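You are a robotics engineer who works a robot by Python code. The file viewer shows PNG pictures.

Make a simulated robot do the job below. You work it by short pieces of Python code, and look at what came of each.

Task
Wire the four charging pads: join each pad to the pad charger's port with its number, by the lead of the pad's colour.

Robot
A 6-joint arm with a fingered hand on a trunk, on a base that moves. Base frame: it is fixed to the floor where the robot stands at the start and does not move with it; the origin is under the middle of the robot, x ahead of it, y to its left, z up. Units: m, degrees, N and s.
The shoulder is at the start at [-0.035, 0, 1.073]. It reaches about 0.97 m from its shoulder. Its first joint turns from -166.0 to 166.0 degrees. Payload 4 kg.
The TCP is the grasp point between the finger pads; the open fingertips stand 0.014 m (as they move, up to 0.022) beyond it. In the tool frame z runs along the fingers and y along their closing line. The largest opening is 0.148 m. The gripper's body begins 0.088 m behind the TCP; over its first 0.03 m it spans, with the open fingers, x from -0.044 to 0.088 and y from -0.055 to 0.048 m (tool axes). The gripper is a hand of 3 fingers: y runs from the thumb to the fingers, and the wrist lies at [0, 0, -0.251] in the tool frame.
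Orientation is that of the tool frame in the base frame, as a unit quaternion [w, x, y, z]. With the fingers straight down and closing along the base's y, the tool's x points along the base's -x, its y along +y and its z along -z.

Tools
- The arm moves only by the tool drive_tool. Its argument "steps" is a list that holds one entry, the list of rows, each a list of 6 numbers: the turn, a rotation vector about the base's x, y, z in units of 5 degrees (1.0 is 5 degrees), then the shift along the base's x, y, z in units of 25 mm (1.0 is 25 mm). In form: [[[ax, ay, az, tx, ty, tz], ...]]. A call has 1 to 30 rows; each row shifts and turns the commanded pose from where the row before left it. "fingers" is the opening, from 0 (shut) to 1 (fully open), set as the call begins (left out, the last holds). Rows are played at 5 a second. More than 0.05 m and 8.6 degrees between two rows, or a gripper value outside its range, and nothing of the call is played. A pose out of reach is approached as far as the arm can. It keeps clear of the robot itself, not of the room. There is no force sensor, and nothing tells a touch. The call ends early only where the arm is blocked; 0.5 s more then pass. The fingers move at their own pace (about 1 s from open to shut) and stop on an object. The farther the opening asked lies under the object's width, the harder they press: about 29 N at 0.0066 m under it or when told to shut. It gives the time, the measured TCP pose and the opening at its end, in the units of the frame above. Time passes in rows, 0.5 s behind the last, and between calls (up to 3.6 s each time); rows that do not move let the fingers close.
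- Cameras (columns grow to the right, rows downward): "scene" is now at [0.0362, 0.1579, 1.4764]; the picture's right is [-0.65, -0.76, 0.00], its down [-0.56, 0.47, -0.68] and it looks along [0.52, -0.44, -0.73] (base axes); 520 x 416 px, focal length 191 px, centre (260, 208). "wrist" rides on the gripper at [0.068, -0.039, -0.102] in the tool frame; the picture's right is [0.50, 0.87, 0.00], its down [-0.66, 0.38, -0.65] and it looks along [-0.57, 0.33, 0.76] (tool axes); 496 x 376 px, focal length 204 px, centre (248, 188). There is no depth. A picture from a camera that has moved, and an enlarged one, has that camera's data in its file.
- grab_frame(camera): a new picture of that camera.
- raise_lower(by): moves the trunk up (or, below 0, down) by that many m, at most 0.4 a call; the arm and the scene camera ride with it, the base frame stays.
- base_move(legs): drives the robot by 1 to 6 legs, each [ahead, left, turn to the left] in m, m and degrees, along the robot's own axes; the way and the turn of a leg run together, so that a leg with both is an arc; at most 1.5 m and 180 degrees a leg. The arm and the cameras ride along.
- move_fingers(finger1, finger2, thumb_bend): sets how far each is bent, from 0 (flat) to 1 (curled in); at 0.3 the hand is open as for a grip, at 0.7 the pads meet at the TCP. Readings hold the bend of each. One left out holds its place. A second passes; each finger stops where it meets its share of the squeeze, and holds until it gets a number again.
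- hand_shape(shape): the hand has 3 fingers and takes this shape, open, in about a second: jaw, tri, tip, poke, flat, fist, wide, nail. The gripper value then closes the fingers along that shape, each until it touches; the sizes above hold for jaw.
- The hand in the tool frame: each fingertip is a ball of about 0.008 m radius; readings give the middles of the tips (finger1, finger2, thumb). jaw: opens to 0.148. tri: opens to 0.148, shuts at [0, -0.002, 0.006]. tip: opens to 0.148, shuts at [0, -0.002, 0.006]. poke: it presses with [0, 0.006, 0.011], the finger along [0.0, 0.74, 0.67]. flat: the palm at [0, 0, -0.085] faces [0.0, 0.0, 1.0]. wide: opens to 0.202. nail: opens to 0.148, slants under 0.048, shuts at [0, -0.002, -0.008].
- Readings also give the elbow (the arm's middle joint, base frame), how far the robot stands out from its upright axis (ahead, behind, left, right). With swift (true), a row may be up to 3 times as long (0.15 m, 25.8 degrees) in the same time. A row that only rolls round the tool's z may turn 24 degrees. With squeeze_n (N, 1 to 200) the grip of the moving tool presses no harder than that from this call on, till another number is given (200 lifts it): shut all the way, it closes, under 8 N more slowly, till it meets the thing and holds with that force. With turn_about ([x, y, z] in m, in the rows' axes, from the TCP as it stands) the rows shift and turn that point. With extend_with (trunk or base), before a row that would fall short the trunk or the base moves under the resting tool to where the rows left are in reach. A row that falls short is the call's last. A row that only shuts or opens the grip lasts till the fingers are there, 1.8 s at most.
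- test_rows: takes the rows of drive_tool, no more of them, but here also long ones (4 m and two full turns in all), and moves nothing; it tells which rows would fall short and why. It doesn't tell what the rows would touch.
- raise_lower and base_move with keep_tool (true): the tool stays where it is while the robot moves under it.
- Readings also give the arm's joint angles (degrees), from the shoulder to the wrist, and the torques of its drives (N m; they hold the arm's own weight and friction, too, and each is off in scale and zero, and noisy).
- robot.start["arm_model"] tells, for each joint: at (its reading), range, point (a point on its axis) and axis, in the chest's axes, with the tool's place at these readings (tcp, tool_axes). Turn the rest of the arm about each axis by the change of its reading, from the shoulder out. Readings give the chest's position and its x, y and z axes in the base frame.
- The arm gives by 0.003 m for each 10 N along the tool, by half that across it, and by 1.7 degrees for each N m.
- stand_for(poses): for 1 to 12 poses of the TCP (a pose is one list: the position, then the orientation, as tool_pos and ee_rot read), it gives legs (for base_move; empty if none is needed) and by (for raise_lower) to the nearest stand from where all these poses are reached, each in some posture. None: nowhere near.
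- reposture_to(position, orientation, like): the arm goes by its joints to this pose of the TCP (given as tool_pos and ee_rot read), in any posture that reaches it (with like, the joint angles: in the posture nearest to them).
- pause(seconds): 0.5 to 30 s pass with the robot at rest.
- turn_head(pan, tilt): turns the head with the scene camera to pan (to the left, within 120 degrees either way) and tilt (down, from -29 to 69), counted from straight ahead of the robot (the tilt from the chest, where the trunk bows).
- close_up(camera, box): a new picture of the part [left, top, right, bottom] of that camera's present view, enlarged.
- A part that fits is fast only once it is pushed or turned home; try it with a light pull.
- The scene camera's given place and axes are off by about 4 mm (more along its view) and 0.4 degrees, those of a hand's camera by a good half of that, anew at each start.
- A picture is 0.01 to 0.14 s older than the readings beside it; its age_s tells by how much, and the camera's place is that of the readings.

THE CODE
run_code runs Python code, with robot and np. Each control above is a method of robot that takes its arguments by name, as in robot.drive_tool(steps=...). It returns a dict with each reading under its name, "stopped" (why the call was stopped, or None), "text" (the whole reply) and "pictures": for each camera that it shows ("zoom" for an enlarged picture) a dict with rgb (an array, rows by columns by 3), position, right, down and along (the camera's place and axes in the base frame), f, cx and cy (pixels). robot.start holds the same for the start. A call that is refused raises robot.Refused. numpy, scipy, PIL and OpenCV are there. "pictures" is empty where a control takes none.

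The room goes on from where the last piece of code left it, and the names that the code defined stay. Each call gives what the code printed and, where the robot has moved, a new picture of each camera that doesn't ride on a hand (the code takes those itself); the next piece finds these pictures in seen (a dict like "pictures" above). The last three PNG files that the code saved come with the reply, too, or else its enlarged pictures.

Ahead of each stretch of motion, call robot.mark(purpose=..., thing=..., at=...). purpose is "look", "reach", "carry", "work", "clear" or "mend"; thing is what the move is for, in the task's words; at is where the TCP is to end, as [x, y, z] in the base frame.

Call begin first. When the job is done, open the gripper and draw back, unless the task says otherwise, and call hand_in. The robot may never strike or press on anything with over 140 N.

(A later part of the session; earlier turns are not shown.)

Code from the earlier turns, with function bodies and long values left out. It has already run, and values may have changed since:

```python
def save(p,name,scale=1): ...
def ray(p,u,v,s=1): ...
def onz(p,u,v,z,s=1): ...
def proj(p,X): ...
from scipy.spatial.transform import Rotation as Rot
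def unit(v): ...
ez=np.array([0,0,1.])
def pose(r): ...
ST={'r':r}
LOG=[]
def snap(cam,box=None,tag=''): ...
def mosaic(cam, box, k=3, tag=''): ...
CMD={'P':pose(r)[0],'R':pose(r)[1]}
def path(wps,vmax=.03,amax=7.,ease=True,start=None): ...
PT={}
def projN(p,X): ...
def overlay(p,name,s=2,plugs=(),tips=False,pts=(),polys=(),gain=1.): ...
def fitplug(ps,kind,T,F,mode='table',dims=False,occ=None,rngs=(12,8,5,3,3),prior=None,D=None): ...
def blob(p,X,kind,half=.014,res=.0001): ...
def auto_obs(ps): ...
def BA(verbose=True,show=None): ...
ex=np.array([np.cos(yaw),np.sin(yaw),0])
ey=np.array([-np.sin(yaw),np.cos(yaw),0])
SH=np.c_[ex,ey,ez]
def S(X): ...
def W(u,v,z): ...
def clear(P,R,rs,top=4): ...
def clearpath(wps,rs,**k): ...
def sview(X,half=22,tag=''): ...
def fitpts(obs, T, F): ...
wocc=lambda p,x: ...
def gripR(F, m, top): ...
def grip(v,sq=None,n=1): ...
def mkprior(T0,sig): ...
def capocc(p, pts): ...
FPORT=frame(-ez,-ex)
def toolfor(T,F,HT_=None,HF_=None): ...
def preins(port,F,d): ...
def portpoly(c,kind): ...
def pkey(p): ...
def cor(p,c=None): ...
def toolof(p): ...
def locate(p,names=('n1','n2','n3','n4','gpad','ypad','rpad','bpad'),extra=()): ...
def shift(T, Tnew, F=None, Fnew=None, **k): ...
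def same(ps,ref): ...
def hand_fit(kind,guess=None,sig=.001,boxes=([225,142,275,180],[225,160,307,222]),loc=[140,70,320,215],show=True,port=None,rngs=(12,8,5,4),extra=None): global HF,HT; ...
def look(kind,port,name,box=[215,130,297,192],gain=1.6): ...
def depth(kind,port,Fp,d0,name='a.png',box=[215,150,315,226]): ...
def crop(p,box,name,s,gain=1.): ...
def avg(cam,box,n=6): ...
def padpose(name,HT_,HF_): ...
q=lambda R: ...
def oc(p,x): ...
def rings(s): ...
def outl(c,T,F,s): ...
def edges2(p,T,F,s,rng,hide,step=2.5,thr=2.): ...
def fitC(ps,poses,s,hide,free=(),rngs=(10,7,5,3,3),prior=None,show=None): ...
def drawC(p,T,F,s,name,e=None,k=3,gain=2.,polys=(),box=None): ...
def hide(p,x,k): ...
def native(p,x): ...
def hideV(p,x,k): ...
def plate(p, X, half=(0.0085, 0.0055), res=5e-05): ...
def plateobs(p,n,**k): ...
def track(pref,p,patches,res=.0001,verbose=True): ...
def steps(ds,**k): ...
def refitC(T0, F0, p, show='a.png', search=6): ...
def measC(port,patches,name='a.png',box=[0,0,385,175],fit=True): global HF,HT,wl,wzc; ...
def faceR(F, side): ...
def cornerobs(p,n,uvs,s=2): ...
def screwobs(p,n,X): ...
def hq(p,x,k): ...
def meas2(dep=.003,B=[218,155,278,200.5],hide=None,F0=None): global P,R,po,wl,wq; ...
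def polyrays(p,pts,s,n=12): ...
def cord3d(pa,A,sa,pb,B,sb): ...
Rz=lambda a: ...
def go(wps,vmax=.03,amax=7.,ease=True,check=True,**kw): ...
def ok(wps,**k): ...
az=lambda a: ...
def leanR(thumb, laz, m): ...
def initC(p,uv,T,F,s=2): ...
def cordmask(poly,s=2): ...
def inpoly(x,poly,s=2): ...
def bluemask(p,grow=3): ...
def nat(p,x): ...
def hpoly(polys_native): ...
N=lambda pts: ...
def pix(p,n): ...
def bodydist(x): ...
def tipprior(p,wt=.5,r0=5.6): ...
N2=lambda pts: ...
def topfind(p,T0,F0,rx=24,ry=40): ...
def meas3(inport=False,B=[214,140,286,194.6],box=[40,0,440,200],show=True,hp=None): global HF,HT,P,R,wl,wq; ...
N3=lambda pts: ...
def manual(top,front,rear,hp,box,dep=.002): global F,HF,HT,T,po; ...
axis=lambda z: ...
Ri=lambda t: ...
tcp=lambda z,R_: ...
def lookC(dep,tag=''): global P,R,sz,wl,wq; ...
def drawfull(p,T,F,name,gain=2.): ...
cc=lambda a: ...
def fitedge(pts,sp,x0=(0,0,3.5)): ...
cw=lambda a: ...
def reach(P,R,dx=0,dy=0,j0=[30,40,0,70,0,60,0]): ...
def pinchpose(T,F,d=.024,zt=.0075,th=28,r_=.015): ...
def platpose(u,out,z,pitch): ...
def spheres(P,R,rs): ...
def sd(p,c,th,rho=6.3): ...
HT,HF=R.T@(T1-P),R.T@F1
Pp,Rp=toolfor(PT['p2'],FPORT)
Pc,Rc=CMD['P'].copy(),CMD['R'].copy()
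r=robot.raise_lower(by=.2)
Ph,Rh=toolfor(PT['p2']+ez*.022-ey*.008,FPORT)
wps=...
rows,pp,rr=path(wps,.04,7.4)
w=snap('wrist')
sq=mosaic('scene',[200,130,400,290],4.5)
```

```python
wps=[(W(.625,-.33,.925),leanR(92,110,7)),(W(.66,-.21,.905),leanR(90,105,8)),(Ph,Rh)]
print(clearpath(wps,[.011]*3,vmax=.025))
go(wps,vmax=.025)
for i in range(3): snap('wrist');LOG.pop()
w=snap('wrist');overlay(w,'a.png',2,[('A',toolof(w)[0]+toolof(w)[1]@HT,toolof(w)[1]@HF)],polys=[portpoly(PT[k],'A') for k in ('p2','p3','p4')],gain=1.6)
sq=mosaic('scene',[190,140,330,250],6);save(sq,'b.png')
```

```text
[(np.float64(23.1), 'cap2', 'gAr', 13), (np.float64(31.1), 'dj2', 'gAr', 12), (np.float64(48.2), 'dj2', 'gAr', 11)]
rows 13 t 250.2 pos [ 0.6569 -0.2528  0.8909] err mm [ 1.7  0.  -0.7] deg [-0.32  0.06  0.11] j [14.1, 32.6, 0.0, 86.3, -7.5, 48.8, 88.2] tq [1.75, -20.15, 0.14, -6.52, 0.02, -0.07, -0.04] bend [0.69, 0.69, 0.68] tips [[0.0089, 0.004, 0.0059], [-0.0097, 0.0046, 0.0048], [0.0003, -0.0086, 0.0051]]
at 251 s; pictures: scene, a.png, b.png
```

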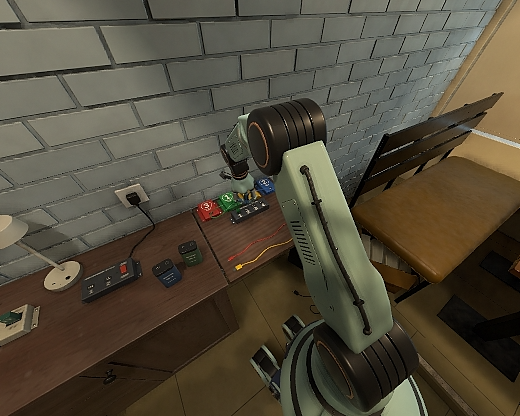

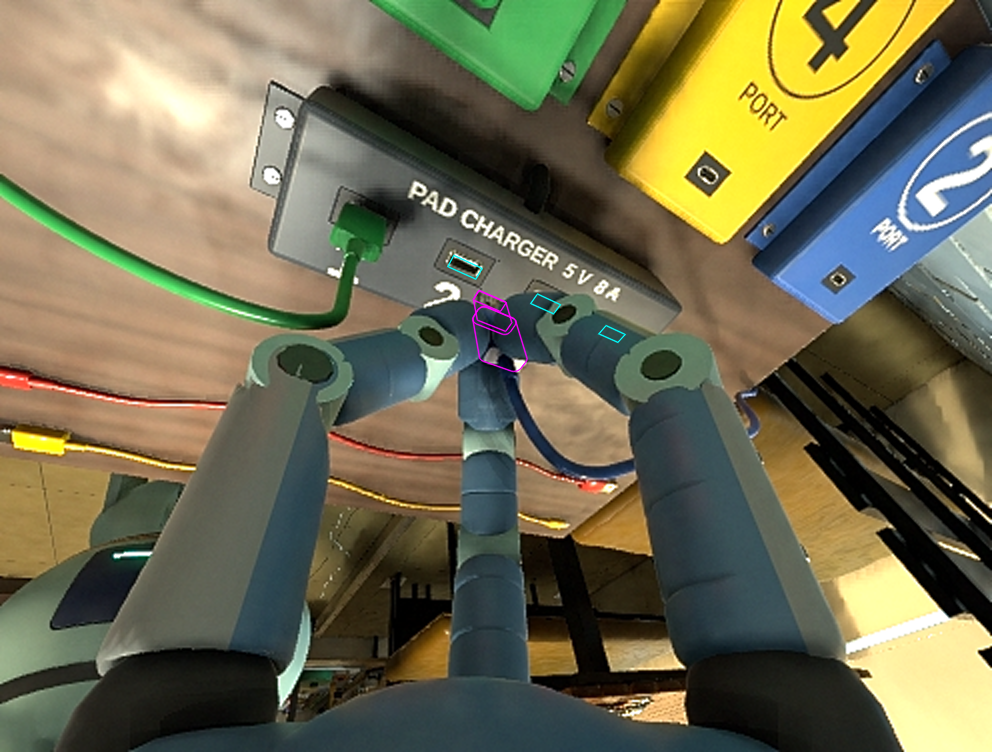

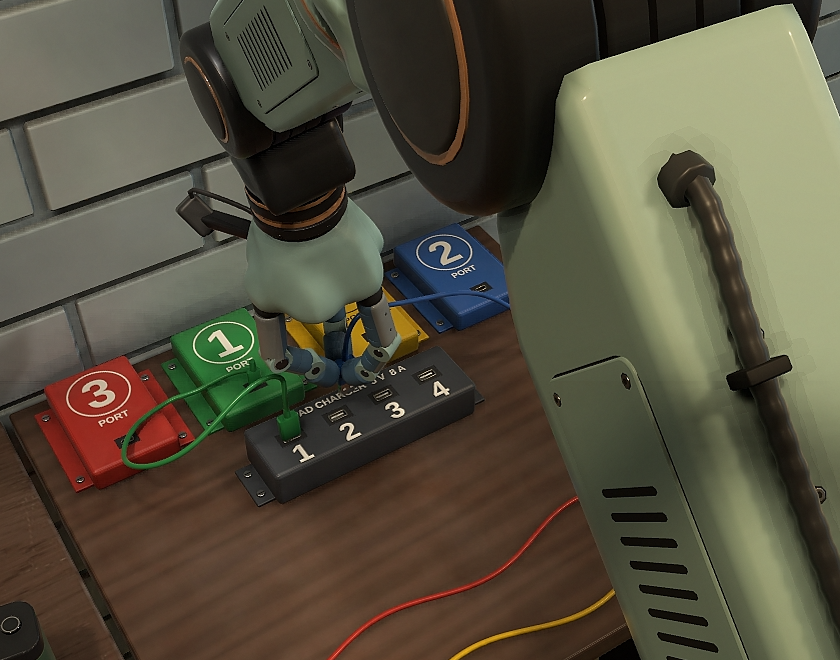

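```python
wq=avg('wrist',[212,112,276,160.5],5);crop(wq,[0,0,496,376],'a.png',2,1.5)
wz=avg('wrist',[215,138,285,191],5);P,R=toolof(wz);overlay(wz,'b.png',2,[('A',P+R@HT,R@HF)],gain=2.2)
```

```text
at 251 s; pictures: a.png, b.png
```

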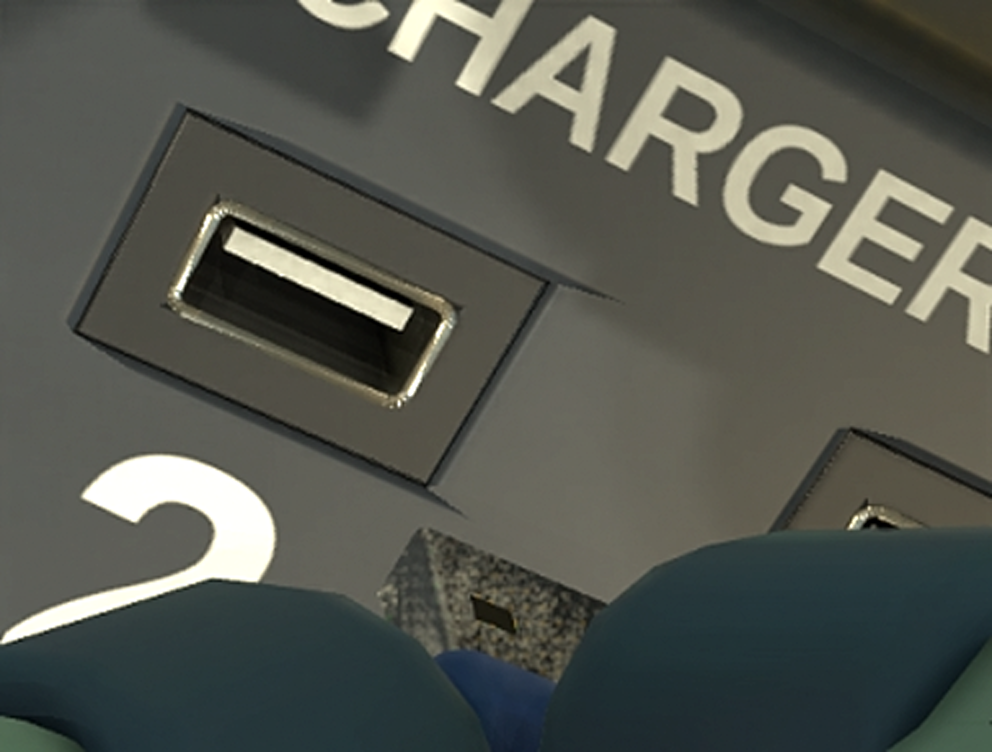

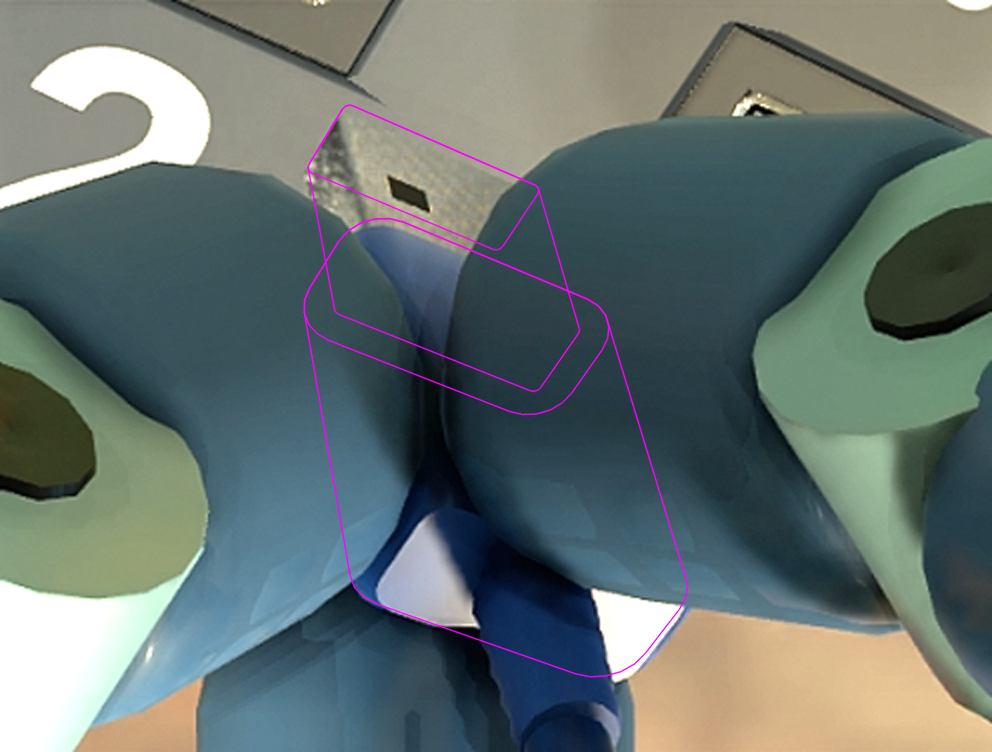

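```python
wl=mosaic('wrist',[200,60,440,165],6,'loc');same([wq,wz],wl)
ex_=plateobs(wl,'p2')
locate(wl,names=('ypad','bpad'),extra=ex_)
P,R=toolof(wq)
pr=lambda T2,F2:np.tile([(R.T@(T2-F2[:,2]*.026-P))[0]/.0004/8],64)
wq2=avg('wrist',[225,138,275,176],5);same([wq2],wl)
T1,F1,_=fitplug([wq2,wz],'A',P+R@HT,R@HF,mode='free',occ=capocc,rngs=(12,8,5,4),prior=pr)
print('in tool',R.T@(T1-F1[:,2]*.026-P),R.T@F1,'tip-port',S(T1-PT['p2'])*1000,SH.T@F1)
overlay(wz,'a.png',2,[('A',T1,F1)],gain=2.2)
overlay(wq,'c.png',2,[('A',T1,F1)],polys=[portpoly(PT['p2'],'A')],gain=1.6)
u=projN(cor(snap('scene')),PT['p2']+ez*.02)
sq=avg('scene',[u[0]-20,u[1]-16,u[0]+20,u[1]+16],5);overlay(sq,'b.png',2,[('A',T1,F1)],polys=[portpoly(PT['p2'],'A'),portpoly(PT['p3'],'A')],gain=1.8)
```

```text
plate off (v,u) mm [-1.1  -0.64] size [16.63  9.26]
located by ['p2', 'p2', 'p2', 'p2', 'ypad', 'bpad'] shift mm [0.37 1.75 0.22] [-0.5  -0.18 -0.46] res [ 0.23 -0.94 -0.76  0.51 -0.32  0.48  0.55 -0.98  0.02  1.29  0.2  -0.45]
fit [ 0.6555 -0.2559  0.8567] a [-0.0093 -0.0008 -1.    ] n [-0.9922  0.1242  0.0092] med res 0.11 n 203 
in tool [-0.0001  0.0031  0.0075] [[ 0.0076 -0.9987 -0.0503]
 [ 0.989   0.0149 -0.1473]
 [ 0.1479 -0.0486  0.9878]] tip-port [ 0.4439 -6.978  20.2897] [[ 0.0091 -0.9999 -0.0091]
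 [-1.     -0.0091 -0.0021]
 [ 0.002   0.0092 -1.    ]]
at 251 s; pictures: a.png, c.png, b.png
```

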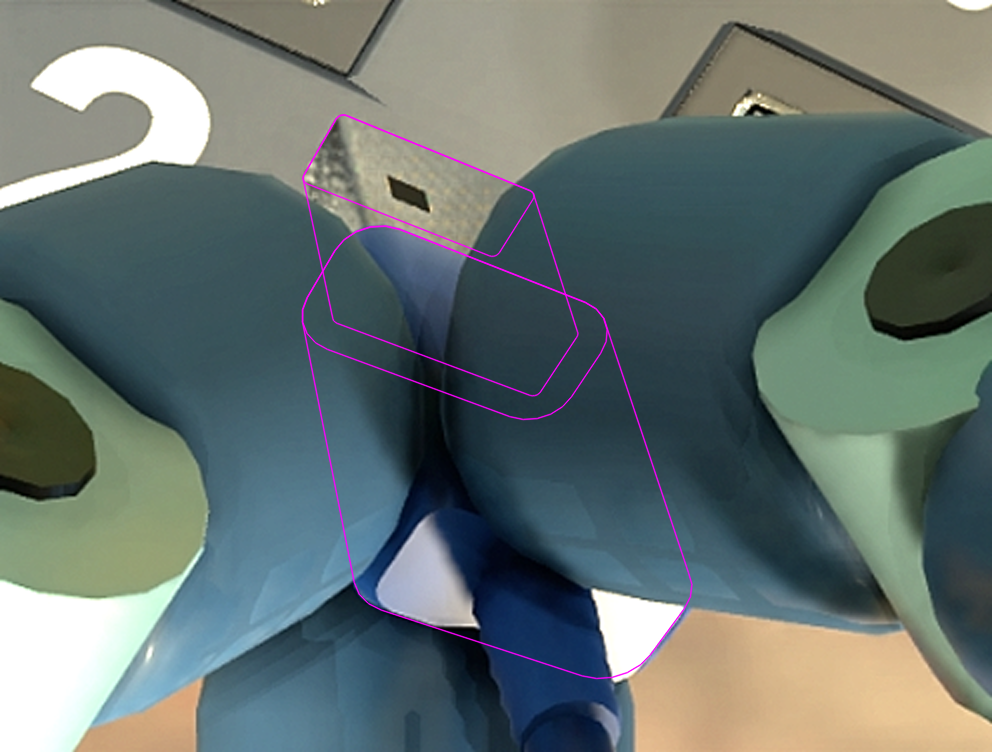

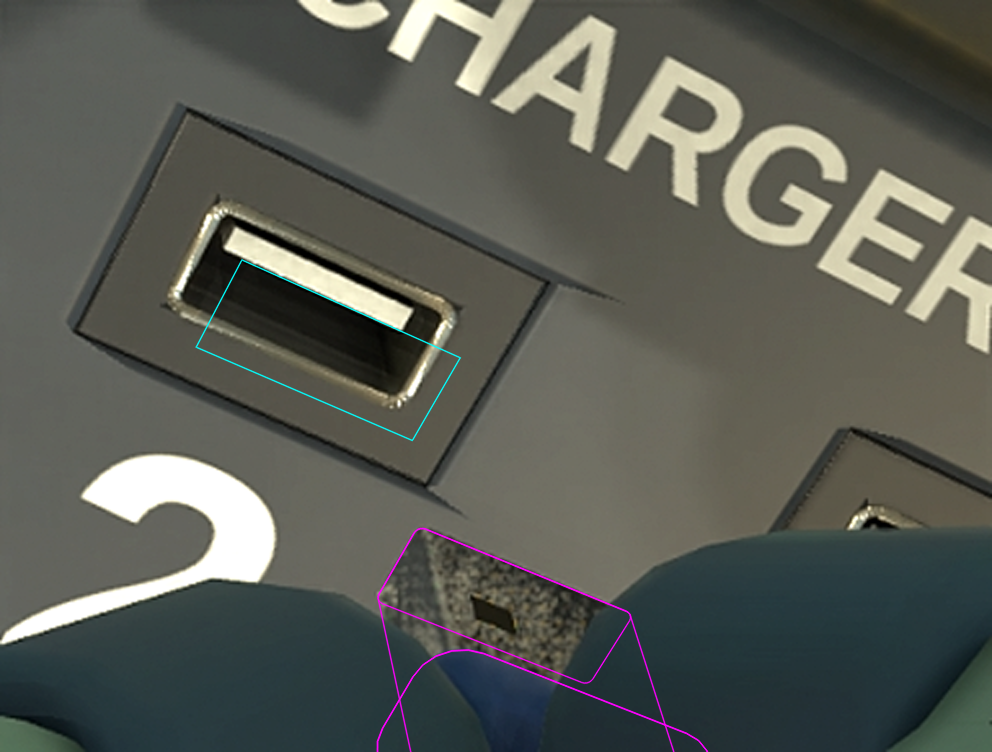

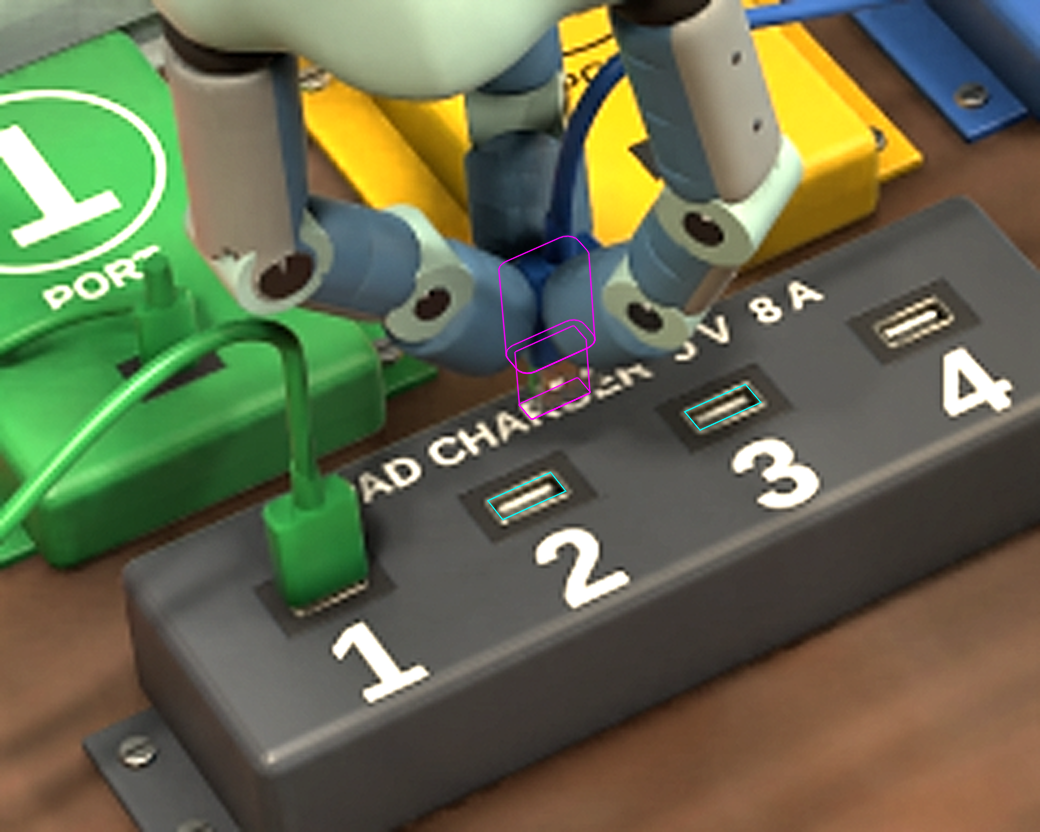

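```python
locate(wl,names=('ypad','bpad'))
uvs=[(187,108),(550,283),(428,484),(77,330)]
X=np.array([onz(cor(wq),*uv,PT['p2'][2],2) for uv in uvs]);print(((X-PT['p2'])@SH*1000).round(2))
X=np.array([onz(cor(wq),*uv,PT['p2'][2],2) for uv in [(218,198),(460,308),(399,412),(163,305)]]);print(((X-PT['p2'])@SH*1000).round(2))
def cornerA(p,n,uvs,ref,s=2,hw=(.0105,.0067)):
    C=[PT[n]+ey*a*hw[0]+ex*b*hw[1] for a,b in((1,1),(1,-1),(-1,-1),(-1,1))];U=projN(cor(p),np.array(C));out=[]
    for uv in uvs:
        uv=np.array(uv)/s;i=np.linalg.norm(U-uv,axis=1).argmin();o,d=ray(cor(p),*uv);out.append((n,C[i],proj(cor(ref),o+d*.1)))
    return out
```

```text
located by ['ypad', 'bpad'] shift mm [-0.68 -0.38  1.22] [-0.04  0.01  0.06] res [-0.02  0.02  0.02 -0.01]
[[  6.84  10.4    0.  ]
 [  6.83 -10.3    0.  ]
 [ -6.18 -10.26   0.  ]
 [ -6.21  10.25   0.  ]]
[[ 3.36  7.    0.  ]
 [ 3.54 -6.79  0.  ]
 [-3.08 -6.8   0.  ]
 [-3.04  6.94  0.  ]]
at 251 s; pictures: none, as the robot has not moved
```

```python
HW=(.0103,.0065)
locate(wl,names=('ypad','bpad'),extra=cornerA(wq,'p2',uvs,wl,hw=HW))
WREF=wl;PORT=PT['p2']
PATCH=[('ypad',PT['ypad'],(.012,.010)),('bpad',PT['bpad'],(.012,.010)),('t1',PORT+ex*.015+ey*.008,(.010,.005)),('t2',PORT+ex*.015-ey*.015,(.010,.005)),('t3',PORT+ex*.015-ey*.04,(.010,.005))]
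P,R=toolof(wq)
T1,F1,_=fitplug([wq2,wz],'A',P+R@HT,R@HF,mode='free',occ=capocc,rngs=(12,8,5,4),prior=pr)
HT,HF=R.T@(T1-P),R.T@F1
print('tip-port',S(T1-PORT)*1000,(SH.T@F1).round(3))
shift(T1,PORT+ez*.003,F1,FPORT,vmax=.008)
def lookA(name='a.png',box=[212,125,282,178],gain=1.7,loc=[200,60,460,180]):
    global wl,wq
    for i in range(3): snap('wrist');LOG.pop()
    wq=avg('wrist',box,4);wl=mosaic('wrist',loc,6,'loc');same([wq],wl);track(WREF,wl,PATCH);P,R=toolof(wq)
    print('tip-port if the grip is unchanged',S(P+R@HT-PORT)*1000,(SH.T@R@HF).round(3).tolist())
    overlay(wq,name,2,[('A',P+R@HT,R@HF)],polys=[portpoly(PORT,'A')],gain=gain);return P+R@HT,R@HF
T,F=lookA()
u=projN(cor(snap('scene')),PORT+ez*.01)
sq=avg('scene',[u[0]-15,u[1]-12,u[0]+15,u[1]+12],5);overlay(sq,'b.png',2,[('A',T,F)],polys=[portpoly(PT['p3'],'A')],gain=1.8)
```

```text
located by ['p2', 'p2', 'p2', 'p2', 'ypad', 'bpad'] shift mm [-0.8  -0.42  1.69] [0.05 0.02 0.11] res [ 0.09  0.1  -0.06  0.04 -0.01  0.01 -0.03 -0.06  0.01 -0.07 -0.01  0.  ]
fit [ 0.6541 -0.2574  0.858 ] a [-0.0129  0.0086 -0.9999] n [-0.9934  0.1143  0.0138] med res 0.11 n 203 
tip-port [-0.7805 -8.6291 21.5602] [[ 0.019 -1.    -0.014]
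 [-1.    -0.019  0.007]
 [-0.007  0.014 -1.   ]]
rows 3 t 251.8 pos [ 0.6569 -0.2445  0.873 ] err mm [ 0.1 -0.4  0. ] deg [-0.32  0.07  0.21] j [13.0, 33.6, 0.0, 87.9, -8.9, 45.9, 91.5] tq [0.99, -18.77, 0.55, -6.14, -0.16, -0.09, 0.05] bend [0.69, 0.69, 0.68] tips [[0.0089, 0.004, 0.0059], [-0.0097, 0.0046, 0.0048], [0.0003, -0.0086, 0.0051]]
located by ['ypad', 'bpad', 't1', 't2', 't3'] shift mm [-1.85 -1.04  0.85] [ 0.05  0.02 -0.02] res [ 0.03 -0.01 -0.02 -0.01  0.    0.01 -0.01  0.   -0.    0.02]
located by ['ypad', 'bpad', 't1', 't2', 't3'] shift mm [-1.86 -1.04  0.86] [ 0.05  0.02 -0.02] res [ 0.03 -0.01 -0.02 -0.01 -0.    0.01  0.01  0.   -0.02  0.02]
[('ypad', 0.94), ('bpad', 0.98), ('t1', 0.97), ('t2', 0.98), ('t3', 0.88)]
tip-port if the grip is unchanged [-1.4876 -0.8944  4.0146] [[0.003, -1.0, -0.004], [-1.0, -0.003, -0.004], [0.004, 0.004, -1.0]]
at 252 s; pictures: scene, a.png, b.png
```

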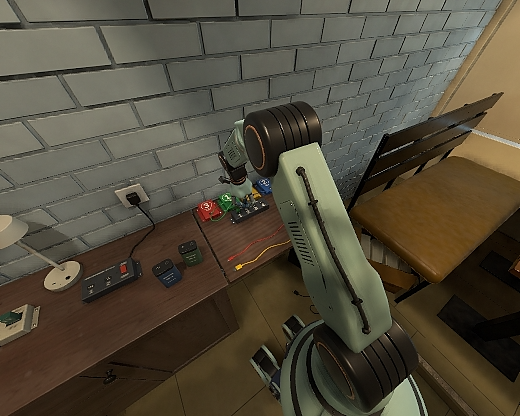

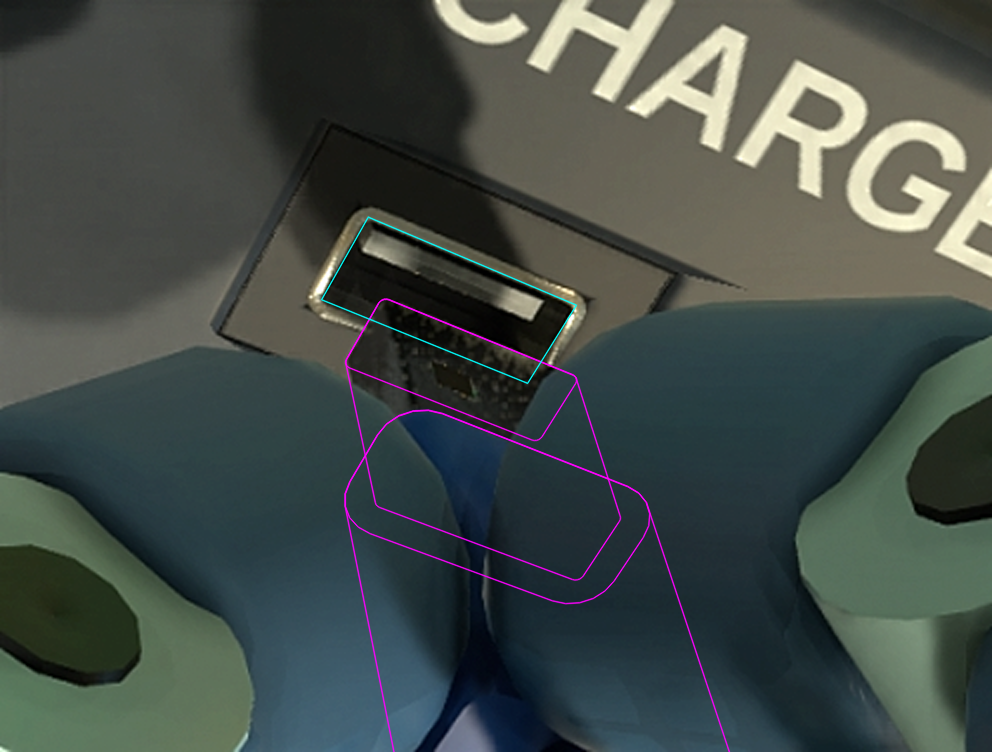

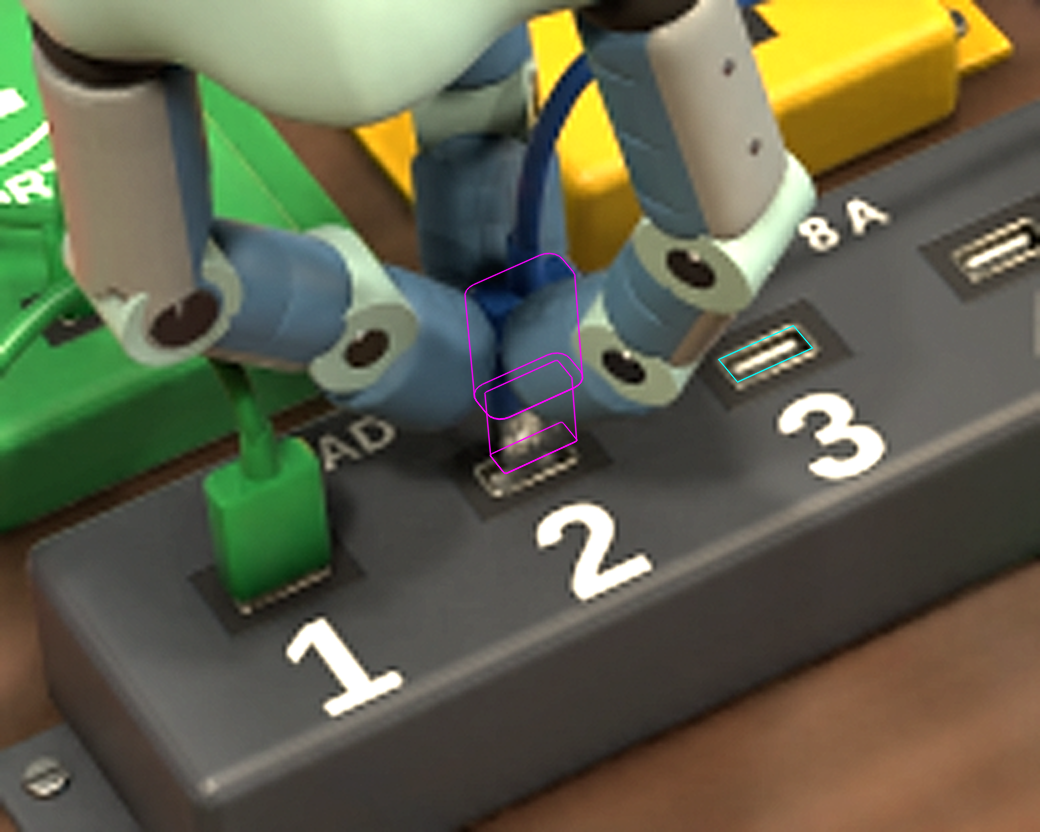

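```python
los=unit(cor(wl)['position']-PORT);print(S(los))
robot.mark(purpose="work",thing="blue lead, large plug into charger port 2",at=[float(x) for x in CMD['P']-ez*.014])
d1=PORT+los*.002-T
steps([d1,-los*.0013,-los*.0012])
T,F=lookA()
```

```text
[0.3937 0.3542 0.8483]
None t 252.6 [0.6583, -0.2425, 0.8687] tq [1.46, -19.72, 0.04, -5.88, -0.17, -0.22, 0.0] tips [[0.0089, 0.004, 0.0059], [-0.0097, 0.0046, 0.0048], [0.0003, -0.0086, 0.0051]]
located by ['ypad', 'bpad', 't1', 't2'] shift mm [-1.7  -1.81  0.91] [0.05 0.02 0.05] res [ 0.02 -0.   -0.01 -0.02  0.01  0.03 -0.01  0.01]
located by ['ypad', 'bpad', 't1', 't2'] shift mm [-1.7  -1.81  0.92] [0.05 0.02 0.05] res [ 0.02 -0.   -0.01 -0.02 -0.    0.03 -0.    0.01]
[('ypad', 0.94), ('bpad', 0.98), ('t1', 0.97), ('t2', 0.87), ('t3', 0.6, 'no')]
tip-port if the grip is unchanged [ 0.4485  0.6687 -0.103 ] [[0.003, -1.0, -0.004], [-1.0, -0.003, -0.004], [0.004, 0.004, -1.0]]
at 253 s; pictures: scene, a.png
```

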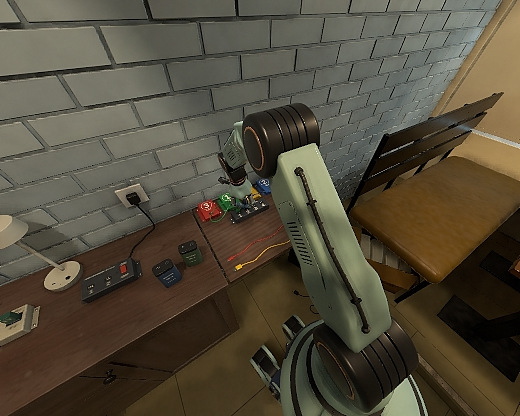

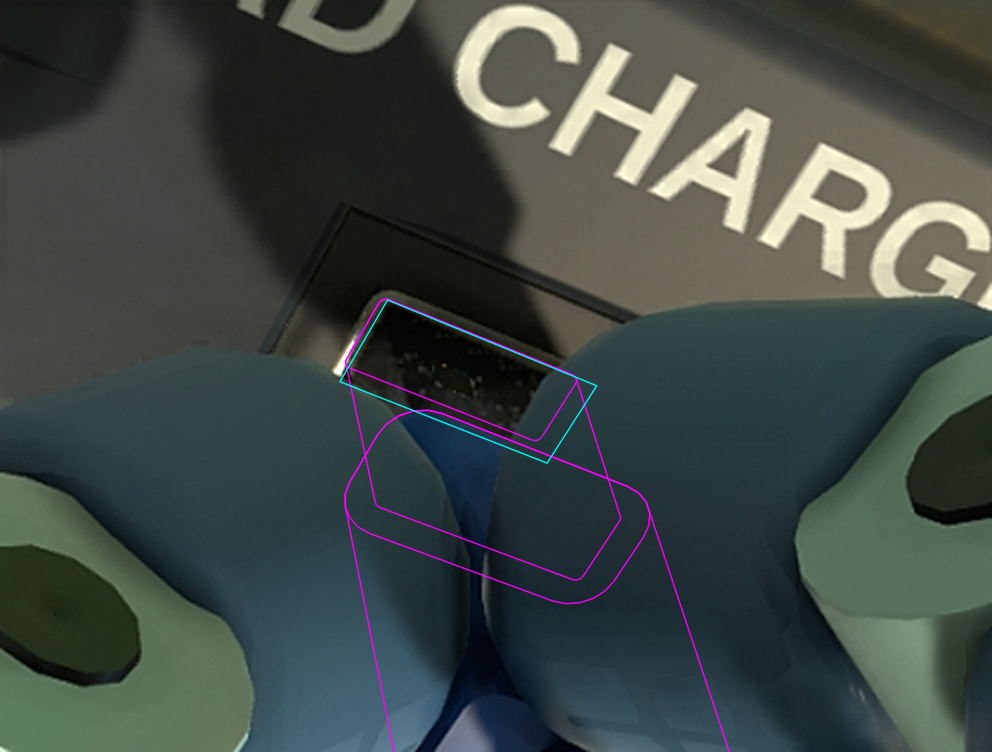

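```python
steps([-ex*.0005-ey*.0007-ez*.0004,-ez*.0012,-ez*.002])
T,F=lookA(box=[215,135,285,188],gain=2.)
u=projN(cor(snap('scene')),PORT+ez*.01)
sq=avg('scene',[u[0]-15,u[1]-12,u[0]+15,u[1]+12],5);overlay(sq,'b.png',2,gain=1.8)
```

```text
None t 254.2 [0.6577, -0.2444, 0.8652] tq [1.83, -19.0, 0.34, -5.08, -0.13, -0.26, -0.03] tips [[0.0089, 0.004, 0.0059], [-0.0087, 0.0051, 0.0047], [0.0003, -0.0086, 0.0051]]
located by ['ypad', 'bpad', 't1', 't2'] shift mm [-0.86 -1.06  0.58] [0.04 0.02 0.03] res [ 0.01 -0.01 -0.01 -0.01 -0.01  0.02  0.01  0.01]
located by ['ypad', 'bpad', 't1', 't2'] shift mm [-0.86 -1.06  0.58] [0.04 0.02 0.03] res [ 0.01 -0.01 -0.01 -0.01 -0.01  0.02  0.01  0.01]
[('ypad', 0.94), ('bpad', 0.98), ('t1', 0.97), ('t2', 0.83), ('t3', 0.45, 'no')]
tip-port if the grip is unchanged [ 0.0925 -1.162  -3.2029] [[0.003, -1.0, -0.001], [-1.0, -0.003, -0.005], [0.005, 0.001, -1.0]]
at 254 s; pictures: scene, a.png, b.png
```

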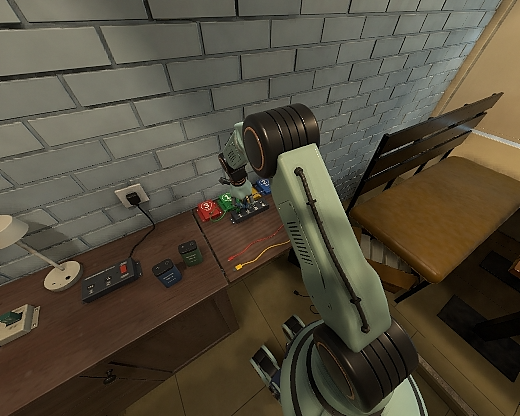

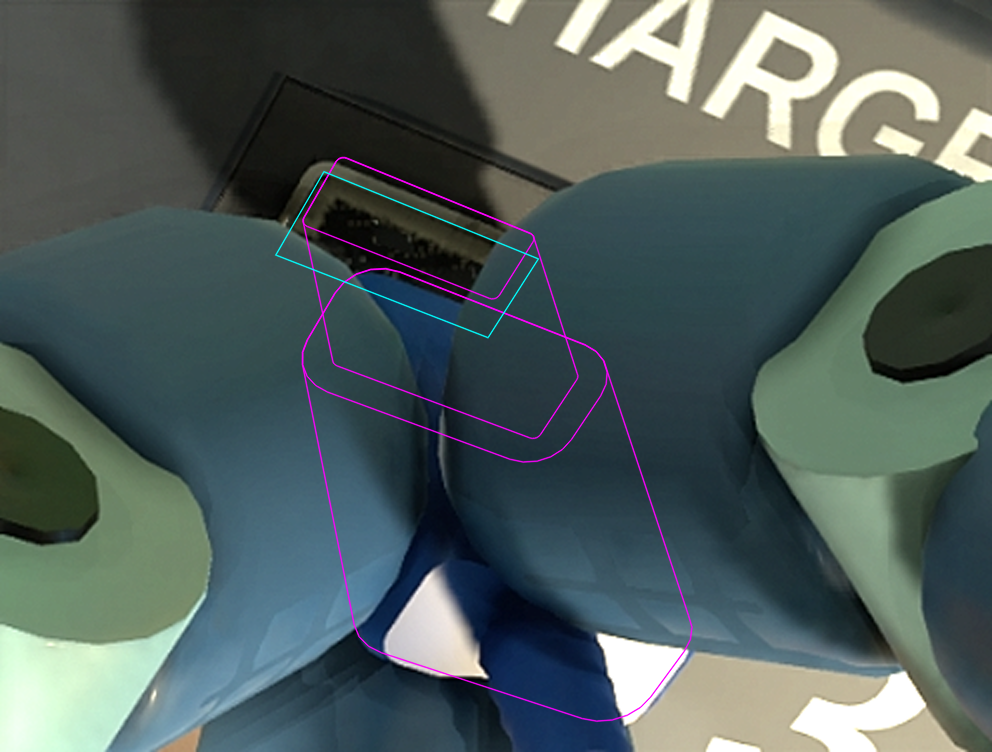

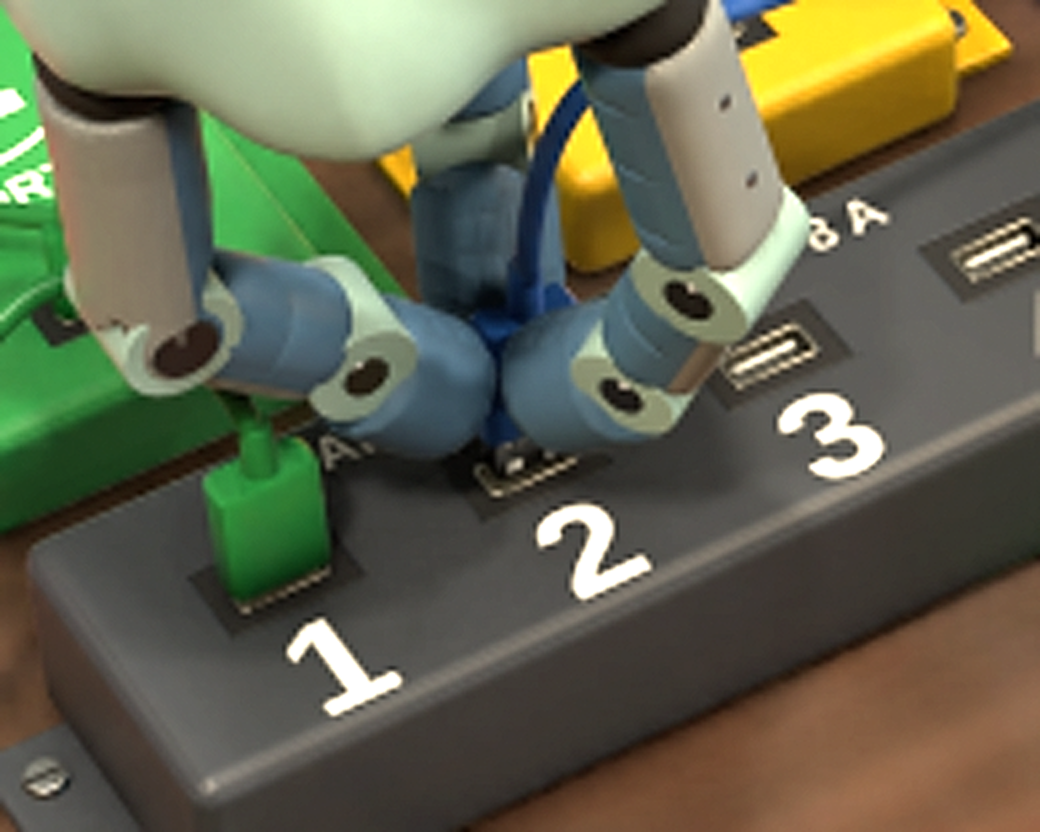

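```python
steps([ey*.0006-ez*.001,-ez*.0015,-ez*.0015],squeeze_n=10,fingers=0)
T,F=lookA(box=[215,140,285,193],gain=2.)
sq=avg('scene',[u[0]-15,u[1]-12,u[0]+15,u[1]+12],5);overlay(sq,'b.png',2,gain=1.8)
```

```text
None t 255.3 [0.6579, -0.2439, 0.8633] tq [2.05, -16.9, 0.09, -4.65, -0.05, -0.21, -0.05] tips [[0.0084, 0.0047, 0.0044], [-0.0092, 0.0034, 0.0058], [-0.0007, -0.007, 0.004]]
located by ['ypad', 'bpad', 't1', 't2'] shift mm [-0.4  -1.71  0.61] [ 0.13 -0.    0.05] res [ 0.06 -0.   -0.03 -0.03 -0.01  0.03 -0.01  0.02]
located by ['ypad', 'bpad', 't1', 't2'] shift mm [-0.4  -1.72  0.61] [ 0.13 -0.    0.05] res [ 0.06 -0.   -0.03 -0.03 -0.01  0.03 -0.01  0.03]
[('ypad', 0.92), ('bpad', 0.97), ('t1', 0.97), ('t2', 0.69), ('t3', 0.33, 'no')]
tip-port if the grip is unchanged [ 0.2818 -0.1426 -6.2471] [[0.003, -1.0, -0.001], [-1.0, -0.003, -0.005], [0.005, 0.001, -1.0]]
at 255 s; pictures: scene, a.png, b.png
```

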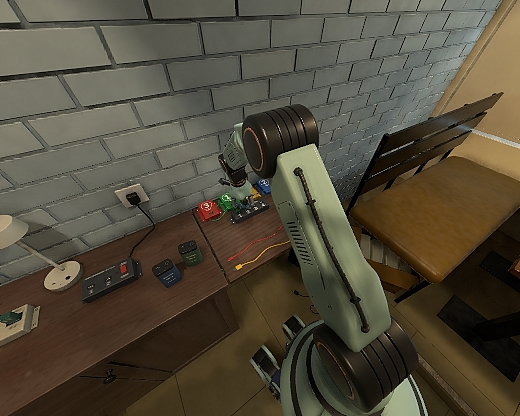

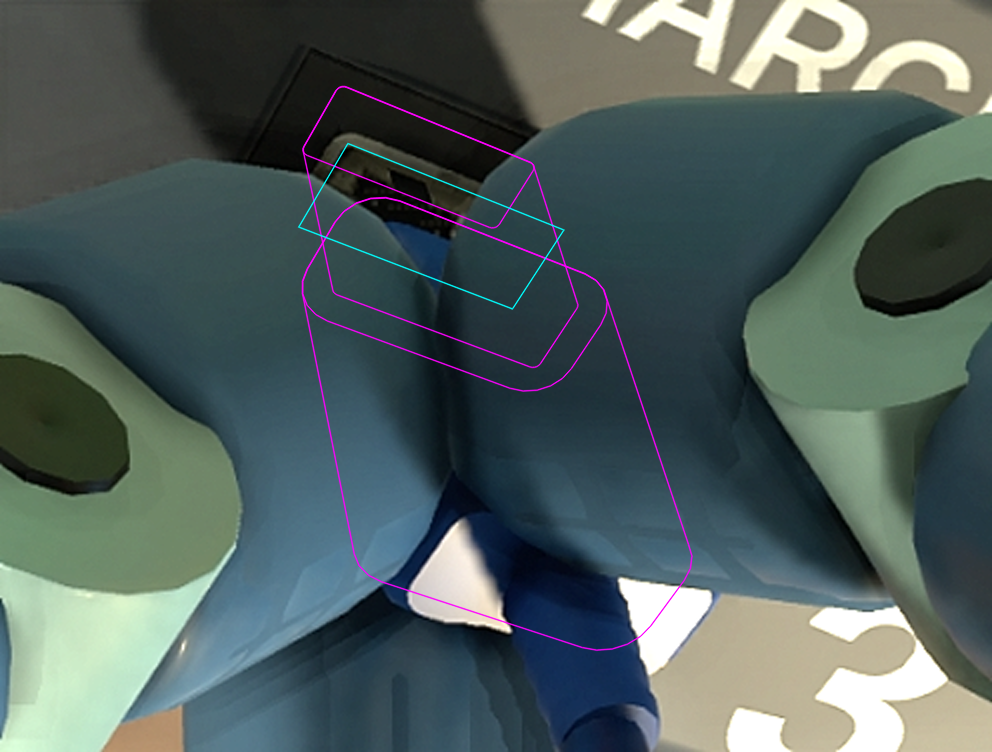

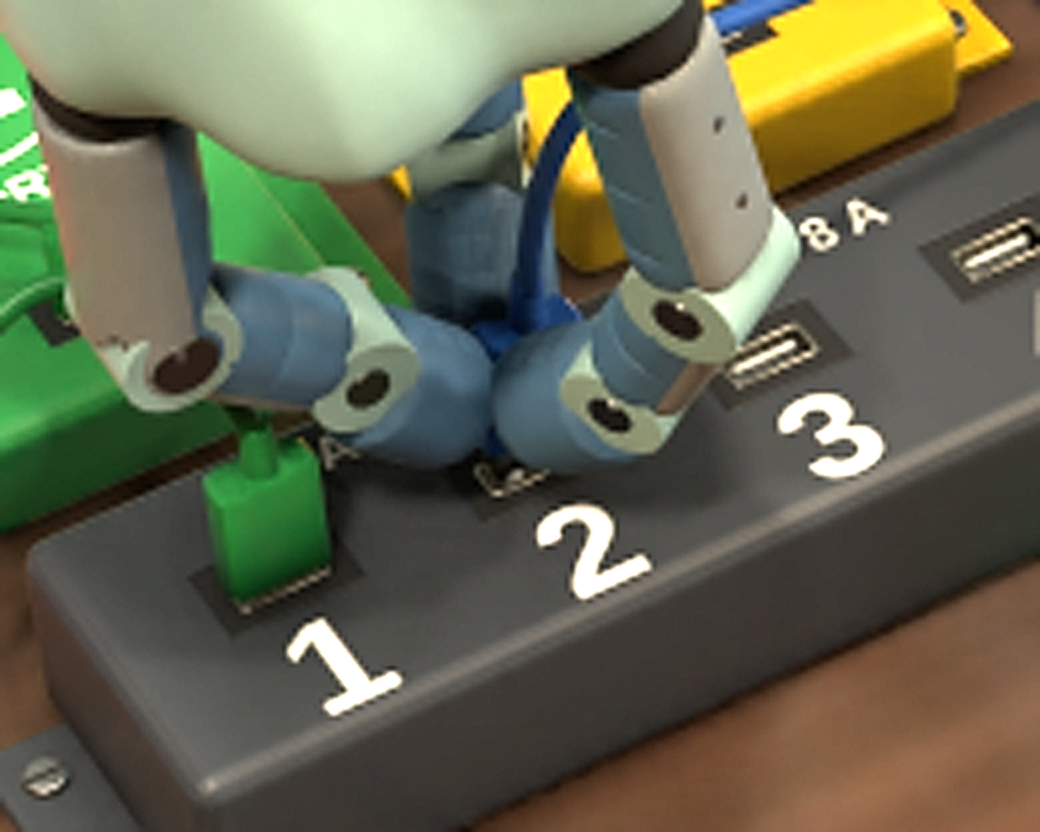

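```python
def depthA(d0,name='a.png',p=None,gain=1.8):
    p=p or wq
    def oc(p,pts): return capocc(p,pts)|(pts[:,1]<proj(cor(p),PORT+[0,0,.006])[1])
    pr=lambda T2,F2:np.tile(np.r_[(T2-PORT)[:2]/.0002,Rot.from_matrix(F2@FPORT.T).as_rotvec()/.06]/8,64)
    T,F,_=fitplug([p],'A',PORT-ez*d0,FPORT,mode='free',occ=oc,rngs=(20,12,8,5),prior=pr)
    overlay(p,name,2,[('A',T,F)],polys=[portpoly(PORT,'A')],gain=gain);P,R=toolof(p)
    print('depth mm',(PORT[2]-T[2])*1000,'tip in hand',R.T@(T-P)*1000,'a',SH.T@F[:,2],'n',SH.T@F[:,1]);return T,F
T,F=depthA(.004)
P,R=toolof(wq);print(clear(P,R,[.0096,.0098,.007],3),HT*1000)
```

```text
fit [ 0.656  -0.2489  0.8306] a [ 0.0073  0.0774 -0.997 ] n [-0.9992  0.0398 -0.0043] med res 0.02 n 345 
depth mm 5.887860287943192 tip in hand [-1.6312 -0.7735 32.832 ] a [-0.003   0.0777 -0.997 ] n [-0.9956 -0.0937 -0.0043]
[(np.float64(-1.4), 'dj2', 'gAr'), (np.float64(5.1), 'cap2', 'gA'), (np.float64(5.7), 'dj2', 'gA')] [-1.3669 -0.6911 33.2217]
at 255 s; pictures: a.png
```

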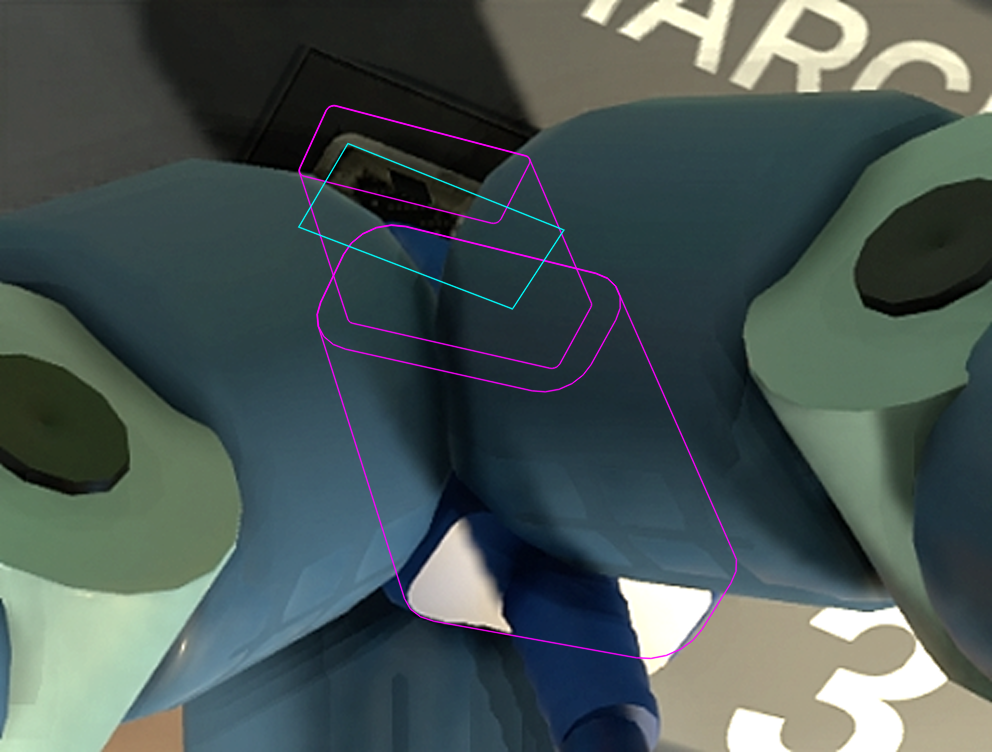

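```python
pv=np.array([0,.0045,.005]);Pc,Rc=CMD['P'].copy(),CMD['R'].copy()
Q=Rot.from_rotvec(ex*np.radians(16)).as_matrix();print(SH.T@(Q@Rc)[:,2])
c=Pc+Rc@pv+ez*.002+ey*.0008
steps([ez*.0015,ez*.0005],squeeze_n=2,fingers=0)
Rn=Q@Rc;Pn=c-Rn@pv
go([(Pn,Rn)],amax=4.5,vmax=.01)
T,F=lookA(box=[205,135,305,211],gain=2.)
sq=avg('scene',[u[0]-15,u[1]-12,u[0]+15,u[1]+12],5);overlay(sq,'b.png',2,gain=1.8)
overlay(wq,'a.png',2,[('A',PORT-ez*.004,FPORT)],gain=2.)
```

```text
[ 0.0474  0.1305 -0.9903]
None t 256.2 [0.6578, -0.244, 0.8637] tq [1.06, -18.86, 0.26, -5.4, -0.11, -0.18, 0.03] tips [[0.01, 0.004, 0.0058], [-0.01, 0.0047, 0.0061], [-0.0002, -0.0088, 0.0049]]
rows 5 t 257.8 pos [ 0.6582 -0.2446  0.8634] err mm [ 0.7 -0.4 -0.8] deg [-0.48 -0.16  0.24] j [20.0, 36.0, 0.0, 85.3, 14.4, 49.0, 69.4] tq [1.83, -20.03, 0.2, -6.73, 0.2, -0.12, 0.01] bend [0.69, 0.68, 0.69] tips [[0.01, 0.004, 0.0058], [-0.01, 0.0047, 0.0061], [-0.0002, -0.0088, 0.0049]]
located by ['ypad', 't1'] shift mm [-0.21 -0.89  0.07] [0.01 0.01 0.05] res [-0.   -0.02  0.01  0.03]
located by ['ypad', 't1'] shift mm [-0.21 -0.89  0.06] [0.01 0.01 0.05] res [-0.   -0.02  0.01  0.03]
[('ypad', 0.95), ('t1', 0.96), ('t2', 0.12, 'no'), ('t3', 0.04, 'no')]
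tip-port if the grip is unchanged [ 0.3288  8.6978 -5.113 ] [[0.004, -1.0, -0.0], [-0.963, -0.004, 0.27], [-0.27, -0.001, -0.963]]
at 258 s; pictures: scene, b.png, a.png
```

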